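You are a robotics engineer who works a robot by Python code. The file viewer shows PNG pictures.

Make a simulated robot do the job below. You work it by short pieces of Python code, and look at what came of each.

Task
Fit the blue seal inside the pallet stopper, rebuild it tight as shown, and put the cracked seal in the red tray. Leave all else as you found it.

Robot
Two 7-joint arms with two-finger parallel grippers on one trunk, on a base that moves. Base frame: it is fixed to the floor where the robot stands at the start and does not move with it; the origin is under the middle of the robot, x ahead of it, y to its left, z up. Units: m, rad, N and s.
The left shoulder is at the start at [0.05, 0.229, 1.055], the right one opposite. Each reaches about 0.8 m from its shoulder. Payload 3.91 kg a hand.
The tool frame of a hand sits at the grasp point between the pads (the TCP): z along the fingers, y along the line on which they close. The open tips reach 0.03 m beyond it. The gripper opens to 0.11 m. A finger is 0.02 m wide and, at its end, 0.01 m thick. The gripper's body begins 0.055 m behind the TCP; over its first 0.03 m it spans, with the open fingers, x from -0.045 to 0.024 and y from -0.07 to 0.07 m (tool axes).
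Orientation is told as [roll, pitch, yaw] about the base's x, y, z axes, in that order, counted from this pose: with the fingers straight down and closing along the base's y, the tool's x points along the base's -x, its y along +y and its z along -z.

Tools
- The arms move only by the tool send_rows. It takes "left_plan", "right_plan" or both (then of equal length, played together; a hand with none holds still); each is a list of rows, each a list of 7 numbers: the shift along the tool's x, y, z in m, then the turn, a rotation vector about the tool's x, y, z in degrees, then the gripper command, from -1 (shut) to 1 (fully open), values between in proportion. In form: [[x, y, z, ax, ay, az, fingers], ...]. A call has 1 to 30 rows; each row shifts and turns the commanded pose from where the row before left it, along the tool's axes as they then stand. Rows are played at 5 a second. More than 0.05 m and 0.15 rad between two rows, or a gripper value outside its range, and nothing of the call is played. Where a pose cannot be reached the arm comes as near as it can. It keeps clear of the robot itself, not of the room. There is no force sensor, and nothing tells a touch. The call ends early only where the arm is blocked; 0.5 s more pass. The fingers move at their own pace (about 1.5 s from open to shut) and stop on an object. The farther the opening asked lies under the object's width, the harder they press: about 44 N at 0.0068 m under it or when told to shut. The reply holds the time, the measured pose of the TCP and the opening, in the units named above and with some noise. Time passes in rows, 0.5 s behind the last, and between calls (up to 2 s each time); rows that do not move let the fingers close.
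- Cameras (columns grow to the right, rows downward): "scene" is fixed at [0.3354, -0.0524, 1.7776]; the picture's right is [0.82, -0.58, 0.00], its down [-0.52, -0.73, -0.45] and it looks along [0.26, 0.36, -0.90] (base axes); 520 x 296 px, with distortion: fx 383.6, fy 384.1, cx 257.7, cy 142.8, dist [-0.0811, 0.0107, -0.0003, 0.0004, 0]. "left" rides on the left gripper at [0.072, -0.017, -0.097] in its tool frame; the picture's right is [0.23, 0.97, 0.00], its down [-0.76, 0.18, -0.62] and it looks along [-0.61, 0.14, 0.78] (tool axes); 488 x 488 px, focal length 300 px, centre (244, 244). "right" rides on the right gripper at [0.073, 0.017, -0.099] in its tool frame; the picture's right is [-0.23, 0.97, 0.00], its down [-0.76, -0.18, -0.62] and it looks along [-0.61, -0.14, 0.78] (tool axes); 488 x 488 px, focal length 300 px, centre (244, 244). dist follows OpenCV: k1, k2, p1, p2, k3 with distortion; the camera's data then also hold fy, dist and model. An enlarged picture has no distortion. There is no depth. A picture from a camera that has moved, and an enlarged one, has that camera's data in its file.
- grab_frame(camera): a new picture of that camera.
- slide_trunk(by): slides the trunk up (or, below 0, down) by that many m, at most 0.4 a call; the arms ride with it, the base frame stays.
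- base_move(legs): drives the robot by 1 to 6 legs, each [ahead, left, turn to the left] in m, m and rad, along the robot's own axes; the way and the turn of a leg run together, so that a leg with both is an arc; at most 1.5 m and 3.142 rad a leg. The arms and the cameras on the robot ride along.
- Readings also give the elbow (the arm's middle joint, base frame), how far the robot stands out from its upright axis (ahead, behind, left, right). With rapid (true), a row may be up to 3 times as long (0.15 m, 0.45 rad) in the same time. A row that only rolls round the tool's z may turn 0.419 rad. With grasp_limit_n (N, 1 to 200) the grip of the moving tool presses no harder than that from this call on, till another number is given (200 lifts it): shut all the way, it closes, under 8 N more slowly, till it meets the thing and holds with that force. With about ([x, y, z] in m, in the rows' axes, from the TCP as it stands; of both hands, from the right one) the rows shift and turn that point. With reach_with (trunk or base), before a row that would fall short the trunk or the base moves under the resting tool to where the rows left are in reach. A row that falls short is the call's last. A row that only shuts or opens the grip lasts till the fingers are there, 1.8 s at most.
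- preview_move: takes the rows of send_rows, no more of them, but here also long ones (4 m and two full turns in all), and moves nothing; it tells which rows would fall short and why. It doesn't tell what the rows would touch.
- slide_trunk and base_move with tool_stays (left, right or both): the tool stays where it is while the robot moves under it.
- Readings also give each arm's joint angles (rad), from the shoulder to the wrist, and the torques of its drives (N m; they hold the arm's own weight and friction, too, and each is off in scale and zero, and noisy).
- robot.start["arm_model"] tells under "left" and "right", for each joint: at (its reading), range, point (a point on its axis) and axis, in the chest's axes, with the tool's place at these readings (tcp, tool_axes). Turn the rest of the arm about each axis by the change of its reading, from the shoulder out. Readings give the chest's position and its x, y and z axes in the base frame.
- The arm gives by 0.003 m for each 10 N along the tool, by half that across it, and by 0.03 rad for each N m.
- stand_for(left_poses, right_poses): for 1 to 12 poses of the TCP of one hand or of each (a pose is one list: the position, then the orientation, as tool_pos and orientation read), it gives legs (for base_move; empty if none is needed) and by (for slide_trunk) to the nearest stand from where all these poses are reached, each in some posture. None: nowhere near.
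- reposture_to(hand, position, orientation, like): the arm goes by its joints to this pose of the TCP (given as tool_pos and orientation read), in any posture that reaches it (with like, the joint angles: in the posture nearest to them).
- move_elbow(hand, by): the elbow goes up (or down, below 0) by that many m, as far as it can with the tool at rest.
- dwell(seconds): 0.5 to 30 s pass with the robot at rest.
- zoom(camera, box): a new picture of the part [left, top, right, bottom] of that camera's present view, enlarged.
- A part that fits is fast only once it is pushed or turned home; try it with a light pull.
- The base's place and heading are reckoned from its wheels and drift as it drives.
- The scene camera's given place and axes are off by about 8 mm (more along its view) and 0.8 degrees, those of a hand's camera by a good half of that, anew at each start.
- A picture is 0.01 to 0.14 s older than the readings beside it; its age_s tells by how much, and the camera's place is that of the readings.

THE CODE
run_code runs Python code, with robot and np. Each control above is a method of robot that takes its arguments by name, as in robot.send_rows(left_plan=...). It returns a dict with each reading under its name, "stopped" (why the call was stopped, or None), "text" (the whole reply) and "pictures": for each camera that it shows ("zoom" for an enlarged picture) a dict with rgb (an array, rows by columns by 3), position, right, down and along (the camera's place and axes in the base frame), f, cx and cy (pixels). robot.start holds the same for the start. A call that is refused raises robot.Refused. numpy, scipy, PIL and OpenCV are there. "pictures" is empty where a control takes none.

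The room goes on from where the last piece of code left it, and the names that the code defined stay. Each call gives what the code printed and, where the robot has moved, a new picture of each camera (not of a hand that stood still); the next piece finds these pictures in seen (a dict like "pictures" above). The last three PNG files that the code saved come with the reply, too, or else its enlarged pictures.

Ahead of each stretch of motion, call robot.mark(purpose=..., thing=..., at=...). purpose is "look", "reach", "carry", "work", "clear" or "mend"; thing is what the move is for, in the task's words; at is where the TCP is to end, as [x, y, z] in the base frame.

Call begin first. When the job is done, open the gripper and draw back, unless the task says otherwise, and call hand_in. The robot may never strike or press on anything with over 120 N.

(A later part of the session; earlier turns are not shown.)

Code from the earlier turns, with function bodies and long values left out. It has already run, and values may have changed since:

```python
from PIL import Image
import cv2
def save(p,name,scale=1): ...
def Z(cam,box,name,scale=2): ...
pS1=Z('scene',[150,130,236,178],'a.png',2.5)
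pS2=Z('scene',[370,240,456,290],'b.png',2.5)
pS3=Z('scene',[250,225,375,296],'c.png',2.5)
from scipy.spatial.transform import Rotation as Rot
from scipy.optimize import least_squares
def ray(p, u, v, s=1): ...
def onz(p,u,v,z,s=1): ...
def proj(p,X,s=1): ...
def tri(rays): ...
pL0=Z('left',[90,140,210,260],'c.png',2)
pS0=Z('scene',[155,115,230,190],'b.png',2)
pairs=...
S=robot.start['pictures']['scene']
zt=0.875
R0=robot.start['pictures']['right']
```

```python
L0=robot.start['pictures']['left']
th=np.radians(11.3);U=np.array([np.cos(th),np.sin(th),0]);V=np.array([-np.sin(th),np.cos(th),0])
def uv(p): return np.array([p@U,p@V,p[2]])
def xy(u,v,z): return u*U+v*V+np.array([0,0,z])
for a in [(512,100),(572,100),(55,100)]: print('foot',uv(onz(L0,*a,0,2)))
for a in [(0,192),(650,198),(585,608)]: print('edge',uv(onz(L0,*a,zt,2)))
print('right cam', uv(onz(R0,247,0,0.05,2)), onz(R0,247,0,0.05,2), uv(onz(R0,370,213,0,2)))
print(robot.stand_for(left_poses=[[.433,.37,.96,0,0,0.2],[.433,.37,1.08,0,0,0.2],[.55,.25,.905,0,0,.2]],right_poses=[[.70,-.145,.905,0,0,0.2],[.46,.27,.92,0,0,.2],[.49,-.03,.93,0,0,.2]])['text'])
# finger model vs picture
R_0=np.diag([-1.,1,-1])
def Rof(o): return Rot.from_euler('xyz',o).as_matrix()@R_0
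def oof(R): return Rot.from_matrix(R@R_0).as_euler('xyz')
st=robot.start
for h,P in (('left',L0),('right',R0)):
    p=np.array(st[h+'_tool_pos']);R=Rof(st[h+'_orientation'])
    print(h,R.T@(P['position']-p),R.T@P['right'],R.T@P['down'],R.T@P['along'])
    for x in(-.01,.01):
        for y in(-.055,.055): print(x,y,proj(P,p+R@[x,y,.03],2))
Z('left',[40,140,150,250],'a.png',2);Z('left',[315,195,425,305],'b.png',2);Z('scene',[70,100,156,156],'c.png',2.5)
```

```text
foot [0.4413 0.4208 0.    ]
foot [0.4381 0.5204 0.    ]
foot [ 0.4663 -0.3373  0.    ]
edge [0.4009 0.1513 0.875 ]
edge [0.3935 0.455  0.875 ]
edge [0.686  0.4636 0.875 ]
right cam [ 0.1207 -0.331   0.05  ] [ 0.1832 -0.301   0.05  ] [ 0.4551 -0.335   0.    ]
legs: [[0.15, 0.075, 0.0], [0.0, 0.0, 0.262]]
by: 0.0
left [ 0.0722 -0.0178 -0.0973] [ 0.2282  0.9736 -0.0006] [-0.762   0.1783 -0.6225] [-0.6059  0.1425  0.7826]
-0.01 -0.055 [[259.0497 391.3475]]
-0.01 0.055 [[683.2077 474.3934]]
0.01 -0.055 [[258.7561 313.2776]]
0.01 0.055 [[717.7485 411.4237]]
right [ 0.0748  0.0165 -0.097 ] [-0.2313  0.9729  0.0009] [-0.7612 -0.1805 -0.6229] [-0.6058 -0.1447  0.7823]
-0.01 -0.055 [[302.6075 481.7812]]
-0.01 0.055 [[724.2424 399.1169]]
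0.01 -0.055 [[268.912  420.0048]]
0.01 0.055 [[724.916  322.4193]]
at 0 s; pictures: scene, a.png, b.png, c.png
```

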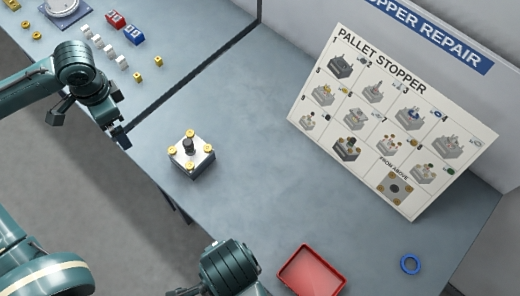

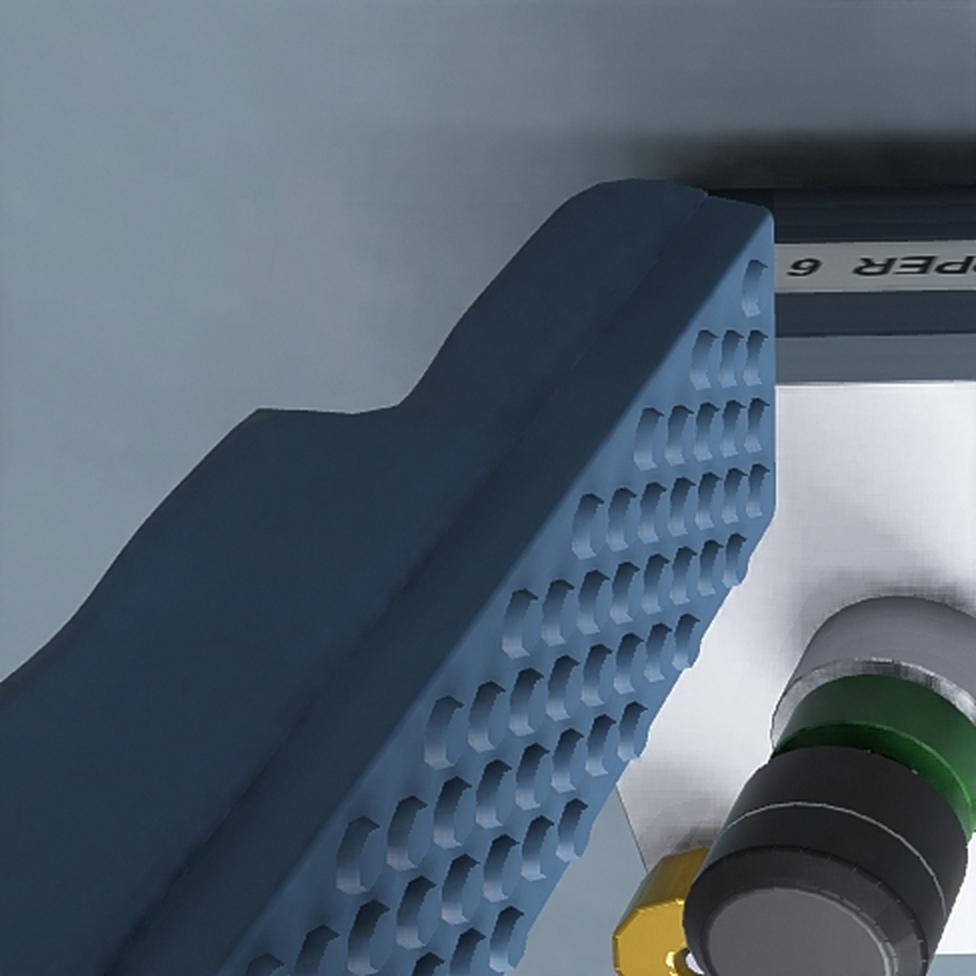

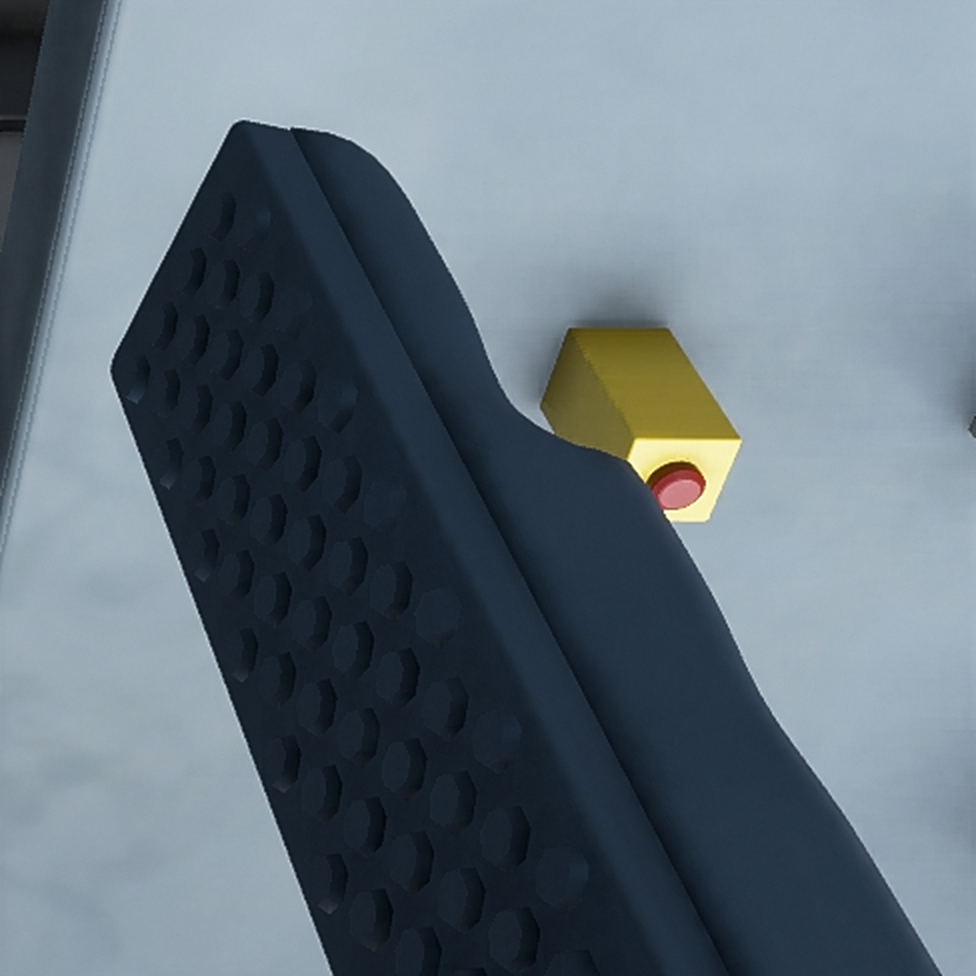

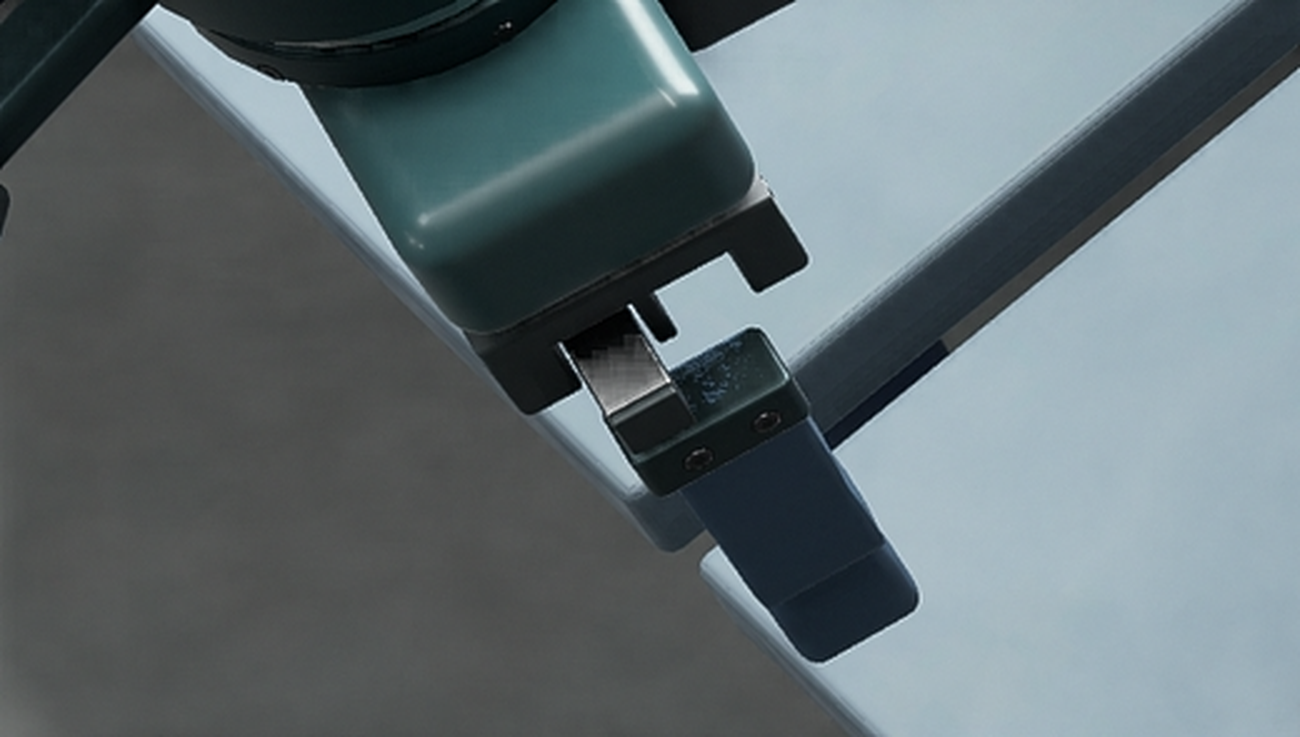

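```python
tg=xy(0.11,0.10,0)[:2]-np.array(st['robot x, y, heading'][:2]);dth=0.21
Vm=np.array([[np.sin(dth),-(1-np.cos(dth))],[1-np.cos(dth),np.sin(dth)]])/dth
al=np.linalg.solve(Vm,tg);print(tg,al)
Rz=Rot.from_euler('z',dth).as_matrix()
robot.mark(purpose='reach',thing='pallet stopper',at=list(map(float,Rz@np.array(st['left_tool_pos'])+np.r_[tg,0])))
r=robot.base_move(legs=[[float(al[0]),float(al[1]),dth]])
print(r['text'])
for i in range(4):
    g=robot.grab_frame(camera='left');print(g['text'],g['pictures']['left']['position'],g['pictures']['left']['along'])
print(g.keys())
```

```text
[0.0905 0.1207] [0.1028 0.1108]
time_s: 1.9
left_tool_pos: [0.3094, 0.6288, 1.0824]
left_orientation: [0.001, 0.001, 0.208]
left_opening: 0.11
left_joint angles: [0.26, 2.046, 0.079, 1.799, 2.114, -1.787, 0.244]
left_joint torques: [4.73, 14.41, 3.75, -1.91, -0.01, -0.04, 0.03]
left_elbow: [0.0177, 0.6215, 1.1963]
right_tool_pos: [0.428, 0.2196, 1.0874]
right_orientation: [0.001, 0.0, 0.207]
right_opening: 0.1101
right_joint angles: [1.967, 0.157, -1.286, 1.602, -1.147, 1.88, -1.571]
right_joint torques: [12.03, 2.65, 5.16, -1.32, -0.12, -0.13, 0.01]
right_elbow: [0.4688, -0.0579, 1.1789]
trunk travel left (down, up): [-0.275, 0.228]
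robot x, y, heading: [0.0932, 0.121, 0.213]
stands out: [0.406, 0.295, 0.571, 0.317]
chest position: [0.0899, 0.1236, 1.0551]
chest axes: [[0.9787, 0.2054, -0.0001], [-0.2054, 0.9787, -0.0003], [0.0, 0.0003, 1.0]]
taken [0.2424 0.5987 1.18  ] [ 0.565   0.2623 -0.7823]
taken [0.2424 0.5987 1.18  ] [ 0.565   0.2623 -0.7823]
taken [0.2424 0.5987 1.18  ] [ 0.565   0.2623 -0.7823]
taken [0.2424 0.5987 1.18  ] [ 0.565   0.2623 -0.7823]
dict_keys(['stopped', 'text', 'taken', 'pictures'])
at 2 s; pictures: scene, right, left
```

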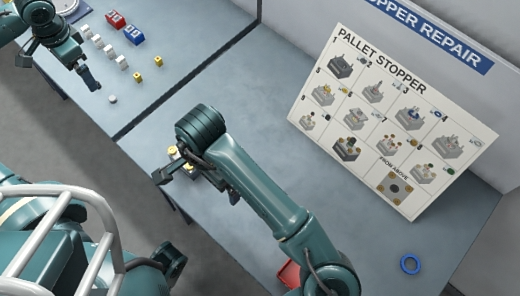

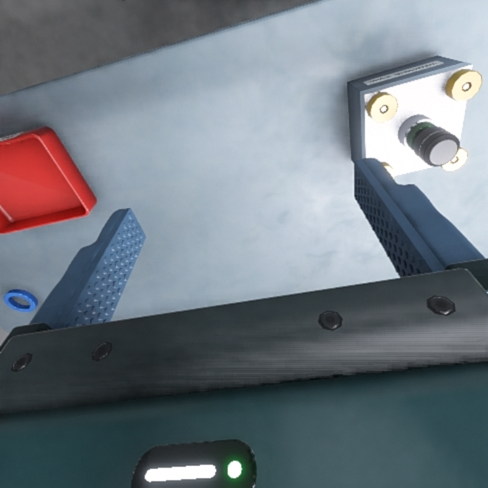

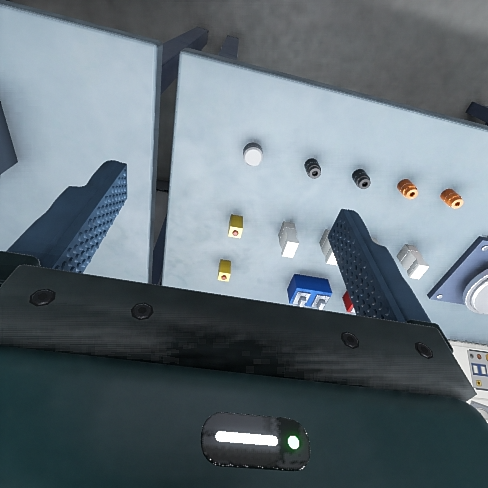

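```python
last=r
AM=robot.start['arm_model']
def fk(h,q,chest=None):
    m=AM[h];T=np.eye(4);pts=[]
    for a,p,q0,qi in zip(m['axis'],m['point'],m['at'],q):
        a=np.array(a)/np.linalg.norm(a);p=np.array(p)
        pts.append(T[:3,:3]@p+T[:3,3])
        Rr=Rot.from_rotvec(a*(qi-q0)).as_matrix();Ti=np.eye(4);Ti[:3,:3]=Rr;Ti[:3,3]=p-Rr@p;T=T@Ti
    pos=T[:3,:3]@np.array(m['tcp'])+T[:3,3];R=T[:3,:3]@np.array(m['tool_axes']).T
    if chest is not None:
        cp,cR=chest;return cp+cR@pos,cR@R,[cp+cR@x for x in pts]
    return pos,R,pts
def chest_of(r): return np.array(r['chest position']),np.array(r['chest axes']).T
for rr in (st,r):
  for h in('left','right'):
    p,R,_=fk(h,rr[h+'_joint angles'],chest_of(rr))
    P=rr['pictures'][h] if h in rr['pictures'] else robot.grab_frame(camera=h)['pictures'][h]
    pm=np.array(rr[h+'_tool_pos']);Rm=Rof(rr[h+'_orientation'])
    print(h,p,pm,oof(R),'cam rel fk',R.T@(P['position']-p),'cam rel meas',Rm.T@(P['position']-pm),R.T@P['along'],Rm.T@P['along'])
pR1=Z('right',[340,45,488,193],'a.png',2)
pR1s=Z('right',[0,260,82,342],'b.png',2)
pL1=Z('left',[200,130,340,290],'c.png',2)
```

```text
left [0.3186 0.4493 1.0849] [0.3195 0.4512 1.0827] [-0.0011 -0.0009 -0.0007] cam rel fk [ 0.0712 -0.0161 -0.0952] cam rel meas [ 0.0722 -0.0178 -0.0973] [-0.6051  0.1438  0.783 ] [-0.6059  0.1425  0.7826]
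right [0.3514 0.0242 1.0904] [0.352  0.0257 1.0897] [ 0.0007  0.0009 -0.0011] cam rel fk [ 0.0743  0.0179 -0.0962] cam rel meas [ 0.0748  0.0165 -0.097 ] [-0.6068 -0.144   0.7816] [-0.6058 -0.1447  0.7823]
left [0.3095 0.6295 1.0832] [0.3094 0.6288 1.0824] [-0.0014 -0.0009  0.2062] cam rel fk [ 0.0719 -0.0165 -0.0968] cam rel meas [ 0.0719 -0.0155 -0.0975] [-0.6061  0.1422  0.7826] [-0.6078  0.1392  0.7818]
right [0.429  0.2201 1.0889] [0.428  0.2196 1.0874] [0.0004 0.001  0.2058] cam rel fk [ 0.075   0.0175 -0.0983] cam rel meas [ 0.0738  0.018  -0.0998] [-0.6083 -0.1409  0.7811] [-0.6073 -0.1421  0.7817]
at 2 s; pictures: a.png, b.png, c.png
```

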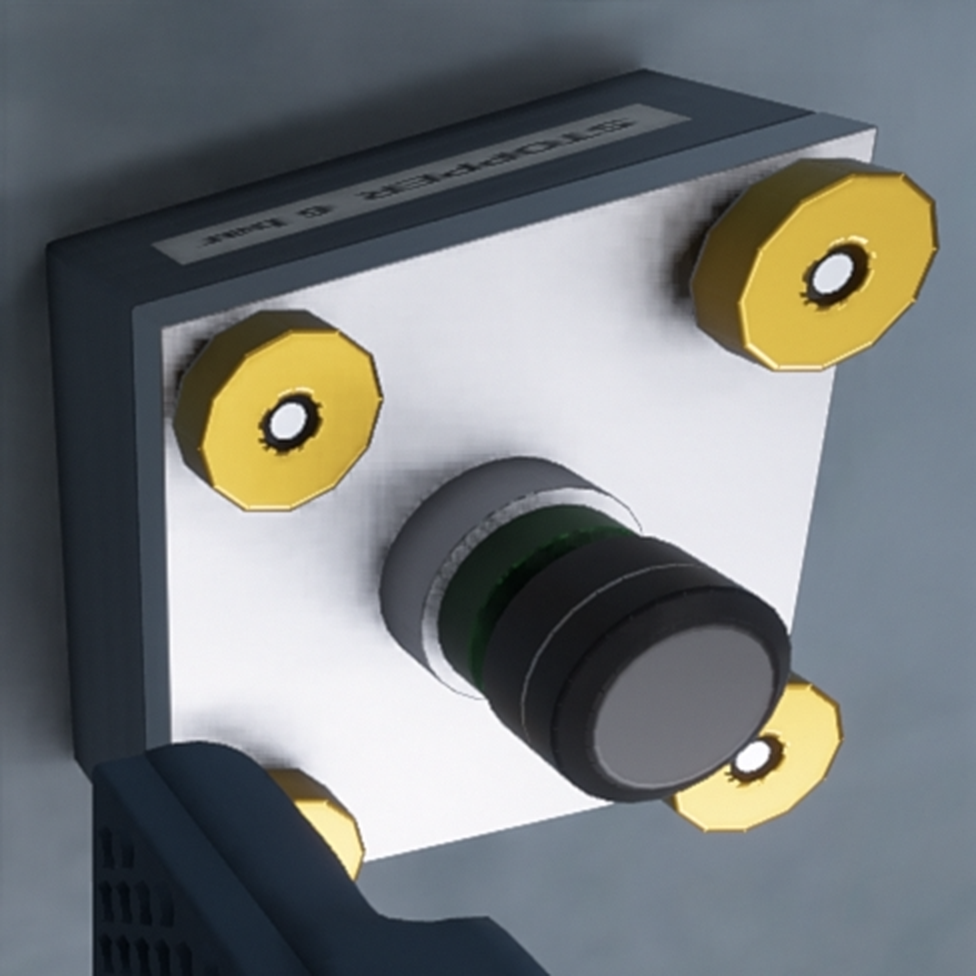

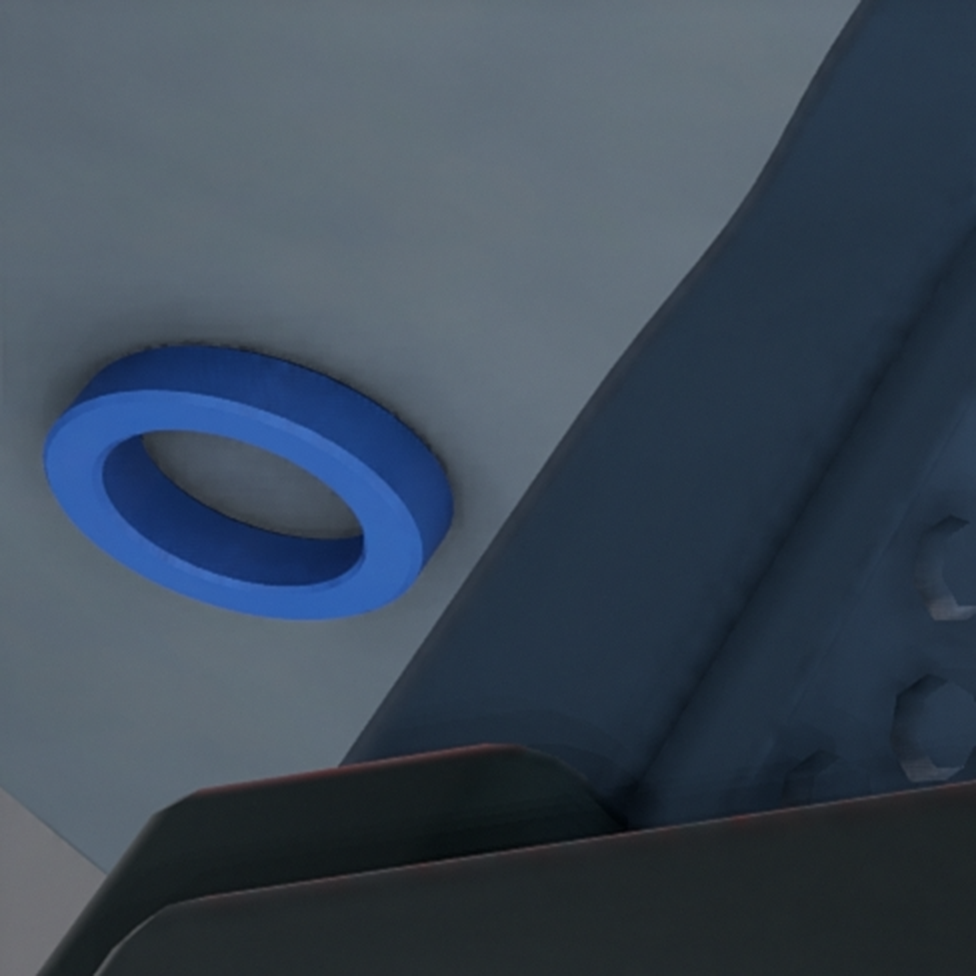

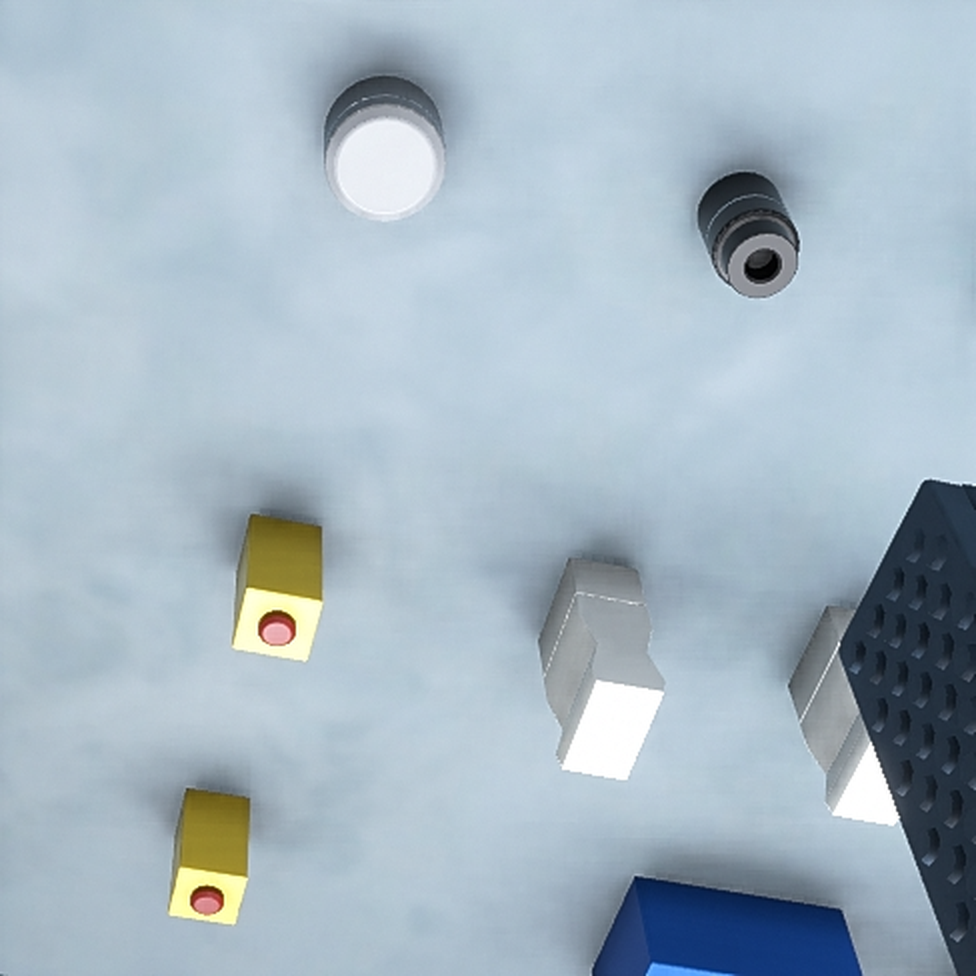

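```python
fA=Z('left',[40,140,150,250],'a.png',2);fB=Z('left',[315,195,425,305],'b.png',2)
fC=Z('right',[60,195,170,305],'c.png',2);fD=Z('right',[335,145,445,255],'d.png',2)
def bright(n,g=0.55):
    a=np.array(Image.open(n)).astype(float)/255
    return (a**g*255).astype(np.uint8)
Image.fromarray(np.hstack([bright('a.png'),bright('b.png')])).save('e.png')
Image.fromarray(np.hstack([bright('c.png'),bright('d.png')])).save('f.png')
import os
for n in 'abcd': os.remove(n+'.png')
```

```text
at 2 s; pictures: e.png, f.png
```

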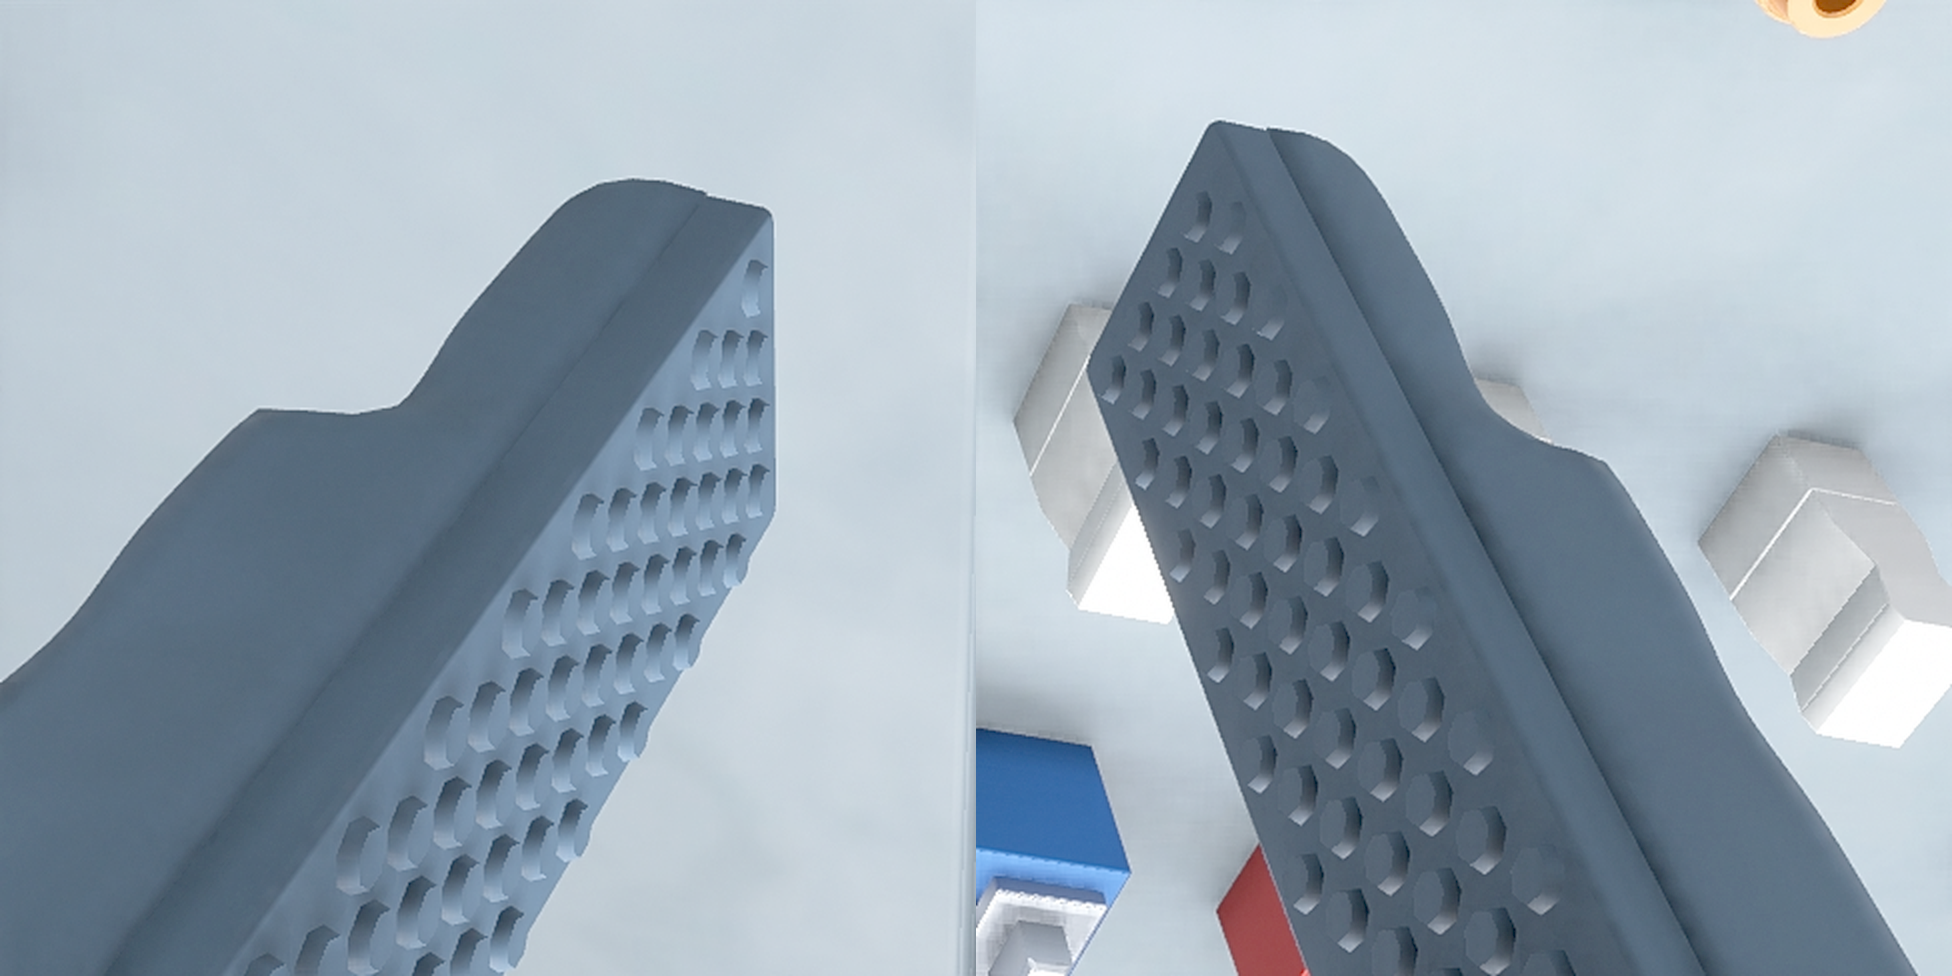

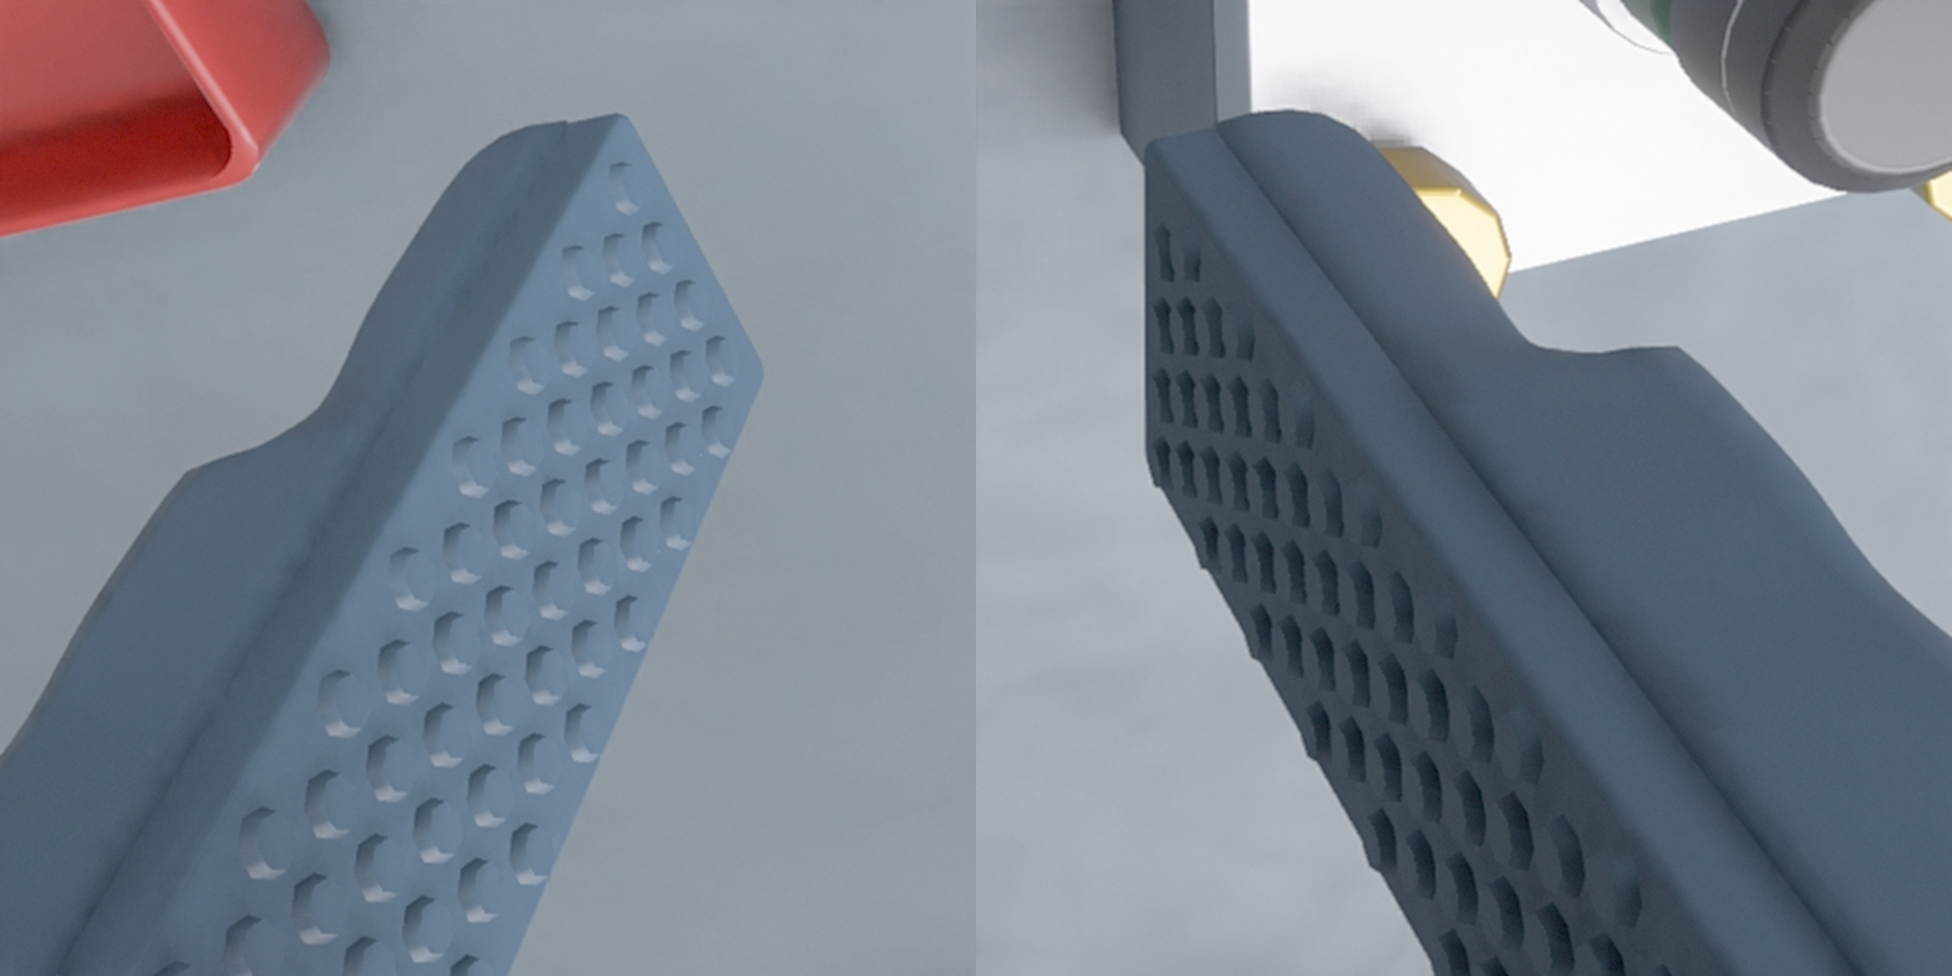

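```python
def orth(M):
    u,s,vt=np.linalg.svd(M);return u@vt
def camR(P): return orth(np.c_[P['right'],P['down'],P['along']])
# nominal mounts (tool frame)
NOM={'left':[np.array([.072,-.0168,-.0972]),orth(np.array([[.2282,.9736,0],[-.762,.1786,-.6225],[-.606,.1421,.7826]]).T)],
     'right':[np.array([.0735,.0172,-.0988]),orth(np.array([[-.2282,.9736,0],[-.762,-.1786,-.6225],[-.606,-.1421,.7826]]).T)]}
CAL={'left':np.zeros(6),'right':np.zeros(6)}
def toolpose(h,P):
    R=camR(P)@NOM[h][1].T;return np.array(P['position'])-R@NOM[h][0],R
def mount(h,c=None):
    c=CAL[h] if c is None else c
    return NOM[h][0]+c[:3],Rot.from_rotvec(c[3:6]).as_matrix()@NOM[h][1]
def fix(h,P,c=None,tool=False):
    p,R=(np.zeros(3),np.eye(3)) if tool else toolpose(h,P)
    t,Rc=mount(h,c);M=R@Rc;Q=dict(P);Q.update(position=p+R@t,right=M[:,0],down=M[:,1],along=M[:,2]);return Q
# pad edge observations: (pic, side, kind, pixel)
FO={'left':[(fA,-1,'tip',(774,240)),(fA,-1,'tip',(775,500)),(fA,-1,'front',(745,243)),(fA,-1,'front',(250,940)),(fA,-1,'rear',(762,538)),(fA,-1,'rear',(524,945)),
            (fB,1,'tip',(228,134)),(fB,1,'tip',(118,353)),(fB,1,'front',(250,148)),(fB,1,'front',(668,970)),(fB,1,'rear',(120,392)),(fB,1,'rear',(330,970))],
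    'right':[(fC,-1,'tip',(635,132)),(fC,-1,'tip',(757,355)),(fC,-1,'front',(600,148)),(fC,-1,'front',(135,970)),(fC,-1,'rear',(756,395)),(fC,-1,'rear',(511,970)),
            (fD,1,'tip',(169,170)),(fD,1,'tip',(171,445)),(fD,1,'front',(200,180)),(fD,1,'front',(765,970)),(fD,1,'rear',(200,508)),(fD,1,'rear',(456,970))]}
def finger_res(h,c,w0,w1):
    out=[]
    for P,s,k,px in FO[h]:
        Q=fix(h,P,c,tool=True);y=s*.055
        A,B={'tip':([-.01,y,.03],[.01,y,.03]),'front':([w0,y,.03],[w1,y,-.02]),'rear':([-w0,y,.03],[-w1,y,-.02])}[k]
        a,b=proj(Q,[A,B],2);d=(b-a)/np.linalg.norm(b-a);e=np.array(px)-a;out.append(d[0]*e[1]-d[1]*e[0])
    return np.array(out)
def f(x):
    return np.r_[finger_res('left',x[:6],x[12],x[13])/4,finger_res('right',x[6:12],x[12],x[13])/4,x[:3]/.004,x[3:6]/.006,x[6:9]/.004,x[9:12]/.006,(x[12:]-.01)/.003]
s=least_squares(f,np.r_[np.zeros(12),.01,.01],x_scale=.001);print(s.x*1000,s.fun.round(1))
CAL['left']=s.x[:6].copy();CAL['right']=s.x[6:12].copy()
Q=fix('right',pR1);QL=fix('left',pL0)
for k,(a,b,c) in {'stud NL':((833,273),(604,481),(359,273)),'stud FL':((753,755),(689,875),(501,142)),'cap':((686,706),(324,877),(482,215)),'cover NL':((877,127),(698,346),(321,296)),'base NL':((646,69),(765,166),(355,367))}.items():
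    print(k,tri([ray(Q,*a,2),ray(QL,*b,2)]),tri([ray(Q,*a,2),ray(pS0,*c,2)]))
```

```text
[ 7.2963  0.9454 -7.9086 -9.0503 -0.2995 -2.1819  0.8535  1.7182 -0.7927  0.8608 -1.2834 -3.3456  9.5594  9.7482] [ 0.2  0.   0.7 -0.6 -0.1  0.2 -0.3  0.2  0.6 -0.6 -0.3  0.6  0.   0.1  0.2 -0.6 -0.2  0.8 -0.1  0.3 -0.  -0.5 -0.4  1.1  1.8  0.2 -2.  -1.5 -0.
 -0.4  0.2  0.4 -0.2  0.1 -0.2 -0.6 -0.1 -0.1]
stud NL (array([0.4036, 0.395 , 0.9294]), [0.0005376280582124102, 0.0005376280582125921]) (array([0.3964, 0.3807, 0.9563]), [0.0036177828615234792, 0.003617782861523499])
stud FL (array([0.4634, 0.4105, 0.9293]), [0.0005023320149063561, 0.0005023320149064333]) (array([0.4541, 0.3986, 0.9499]), [0.0024506174269682936, 0.002450617426968302])
cap (array([0.4406, 0.3727, 0.9673]), [0.0006435440345315401, 0.0006435440345315032]) (array([0.431 , 0.359 , 0.9911]), [0.001815255801564229, 0.0018152558015642555])
cover NL (array([0.3908, 0.4028, 0.9152]), [0.0005235775225681862, 0.000523577522568158]) (array([0.3847, 0.3894, 0.9403]), [0.003844854018818056, 0.0038448540188181254])
base NL (array([0.3911, 0.403 , 0.8604]), [0.0006221238011069431, 0.0006221238011070077]) (array([0.38  , 0.3616, 0.9417]), [0.003082606401704276, 0.003082606401704198])
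at 2 s; pictures: none, as the robot has not moved
```

```python
def Ryaw(y): return Rot.from_euler('z',y).as_matrix()@R_0
def G(w): return float(np.clip(w/0.11*2-1,-1,1))
def meas(h):
    P=robot.grab_frame(camera=h)['pictures'][h];p,R=toolpose(h,P);return p,oof(R)
CMD={}
for h in('left','right'):
    p,o=meas(h);print(h,p,o);CMD[h]=dict(p=p.copy(),yaw=float(o[2]),g=1.0)
def curve(h,wps,v=0.04,w=0.14,rad=0.03,ease=True):
    """wps: list of (x,y,z,yaw[,v]); returns list of states"""
    P=[np.r_[CMD[h]['p'],CMD[h]['yaw']]]+[np.array(a[:4],float) for a in wps]
    vs=[a[4] if len(a)>4 else v for a in wps]
    pts=[P[0]];sp=[]
    for i in range(1,len(P)):
        if i<len(P)-1 and rad>0:
            l1=np.linalg.norm((P[i]-P[i-1])[:3]);l2=np.linalg.norm((P[i+1]-P[i])[:3])
            c=min(rad,.5*l1,.5*l2)
            if c>1e-4:
                A=P[i]+(P[i-1]-P[i])*c/l1;B=P[i]+(P[i+1]-P[i])*c/l2
                pts.append(A);sp.append(vs[i-1])
                for t in np.linspace(0,1,9)[1:]:
                    pts.append((1-t)**2*A+2*t*(1-t)*P[i]+t*t*B);sp.append(vs[i-1]*(1-t)+vs[i]*t)
                continue
        pts.append(P[i]);sp.append(vs[i-1])
    pts=np.array(pts);d=np.diff(pts,axis=0)
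    dt=np.maximum(np.maximum(np.linalg.norm(d[:,:3],axis=1)/np.array(sp),abs(d[:,3])/w),1e-6)
    T=np.r_[0,np.cumsum(dt)];N=max(1,int(np.ceil(T[-1]+(1 if ease and T[-1]>1 else 0)-1e-6)))
    wt=np.ones(N)
    if ease and N>2: wt[0]=wt[-1]=.5
    s=np.cumsum(wt)/wt.sum()*T[-1]
    return [np.array([np.interp(x,T,pts[:,k]) for k in range(4)]) for x in s]
def mkrows(h,states,gs):
    p=CMD[h]['p'].copy();y=CMD[h]['yaw'];rows=[]
    if np.isscalar(gs): gs=[gs]*len(states)
    for s,g in zip(states,gs):
        d=Ryaw(y).T@(s[:3]-p);rows.append([*map(float,d),0.,0.,float(-np.degrees(s[3]-y)),float(g)]);p=s[:3];y=s[3]
    return rows
LOG=[]
def play(plans,quiet=False,**kw):
    """plans: {hand:(states,gs)}"""
    global last
    n=max(len(s) for s,_ in plans.values());full={}
    for h,(s,g) in plans.items():
        g=[CMD[h]['g']]*len(s) if g is None else ([g]*len(s) if np.isscalar(g) else list(g))
        s=list(s)+[s[-1]]*(n-len(s));g=g+[g[-1]]*(n-len(g));full[h]=(s,g)
    for k in range(0,n,30):
        args={h+'_plan':mkrows(h,s[k:k+30],g[k:k+30]) for h,(s,g) in full.items()}
        last=robot.send_rows(**args,**kw)
        for h,(s,g) in full.items():
            e=s[k:k+30][-1];CMD[h].update(p=e[:3].copy(),yaw=float(e[3]),g=g[k:k+30][-1])
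        if last['stopped']: print('STOPPED',last['stopped'],last['text']);break
    for h in plans:
        P=last['pictures'][h] if h in last['pictures'] else robot.grab_frame(camera=h)['pictures'][h]
        p,R=toolpose(h,P);o=oof(R);ey=(o[2]-CMD[h]['yaw']+np.pi)%(2*np.pi)-np.pi
        CMD[h]['err']=np.r_[p-CMD[h]['p'],o[0],o[1],ey]
        LOG.append((h,last['time_s'],p,R,np.array(last[h+'_tool_pos']),Rof(last[h+'_orientation']),last[h+'_joint angles'],last[h+'_joint torques']))
        if not quiet: print(f"{h} t={last['time_s']} p={p} yaw={CMD[h]['yaw']:.3f} err_mm={(p-CMD[h]['p'])*1000} err_rad={np.r_[o[:2],ey]} open={last[h+'_opening']} q={last[h+'_joint angles']} tq={last[h+'_joint torques']}")
    return last
def go(h,wps,g=None,v=0.04,w=0.14,rad=0.03,ease=True,**kw):
    return play({h:(curve(h,wps,v,w,rad,ease),g)},**kw)
def here(h): return np.r_[CMD[h]['p'],CMD[h]['yaw']]
def mark(purpose,thing,at): robot.mark(purpose=purpose,thing=thing,at=[float(a) for a in at[:3]])
C=np.array([.4406,.3727])
sl=curve('left',[(C[0],C[1],1.04,0.24)],v=.04);sr=curve('right',[(0.52,0.0,1.09,0.207)],v=.04)
print(len(sl),len(sr))
print(robot.preview_move(left_plan=mkrows('left',sl,G(.05)),right_plan=mkrows('right',sr+[sr[-1]]*(len(sl)-len(sr)),1))['text'])
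mark('reach','black cap of the pallet stopper',sl[-1])
play({'left':(sl,G(.05)),'right':(sr,1.0)});print(last['text'])
```

```text
left [0.3095 0.6298 1.0828] [ 0.0001 -0.0005  0.2044]
right [0.4277 0.2203 1.0885] [ 0.0005 -0.0014  0.2076]
9 7
every row is in reach
left t=4.1 p=[0.4414 0.3732 1.0407] yaw=0.240 err_mm=[0.8172 0.4588 0.7313] err_rad=[ 0.0033 -0.0024 -0.0006] open=0.0503 q=[-0.602, 2.498, 0.935, 1.881, 2.279, -1.429, 0.969] tq=[11.31, 2.23, 2.7, -2.86, -0.08, 0.07, -0.03]
right t=4.1 p=[0.5189 0.0011 1.0888] yaw=0.207 err_mm=[-1.146   1.128  -1.2336] err_rad=[ 0.0002 -0.0009  0.0003] open=0.1101 q=[2.168, 0.827, -1.599, 1.794, -1.07, 1.873, -2.103] tq=[11.33, -4.39, 4.87, -1.74, -0.09, -0.14, 0.07]
time_s: 4.1
left_tool_pos: [0.4422, 0.3735, 1.0401]
left_orientation: [0.002, -0.001, 0.242]
left_opening: 0.0503
left_joint angles: [-0.602, 2.498, 0.935, 1.881, 2.279, -1.429, 0.969]
left_joint torques: [11.31, 2.23, 2.7, -2.86, -0.08, 0.07, -0.03]
left_elbow: [0.2075, 0.5599, 1.2637]
right_tool_pos: [0.5188, 0.0009, 1.088]
right_orientation: [0.001, 0.0, 0.207]
right_opening: 0.1101
right_joint angles: [2.168, 0.827, -1.599, 1.794, -1.07, 1.873, -2.103]
right_joint torques: [11.33, -4.39, 4.87, -1.74, -0.09, -0.14, 0.07]
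right_elbow: [0.4098, -0.2622, 1.1792]
left joints allow a turn about the tool's z of: [4.189, -2.094]
right joints allow a turn about the tool's z of: [5.411, -0.873]
trunk travel left (down, up): [-0.275, 0.228]
robot x, y, heading: [0.0935, 0.1214, 0.213]
stands out: [0.443, 0.295, 0.474, 0.506]
chest position: [0.09, 0.1238, 1.0548]
chest axes: [[0.9786, 0.2056, 0.0001], [-0.2056, 0.9786, 0.0], [-0.0001, 0.0, 1.0]]
at 4 s; pictures: scene, right, left
```

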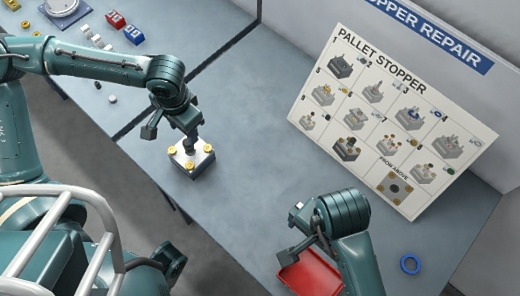

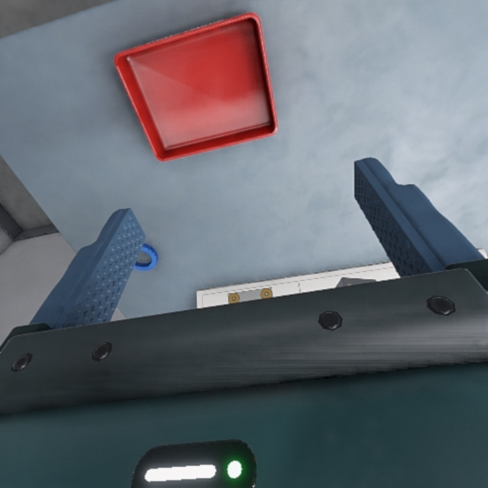

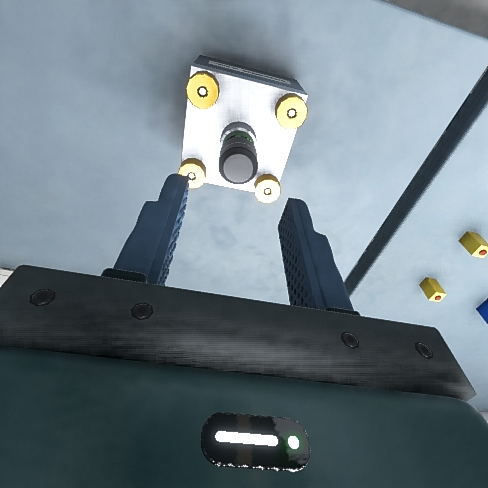

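```python
pL2=Z('left',[160,45,320,205],'a.png',2)
pS4=Z('scene',[150,112,236,185],'b.png',2.5)
```

```text
at 4 s; pictures: a.png, b.png
```

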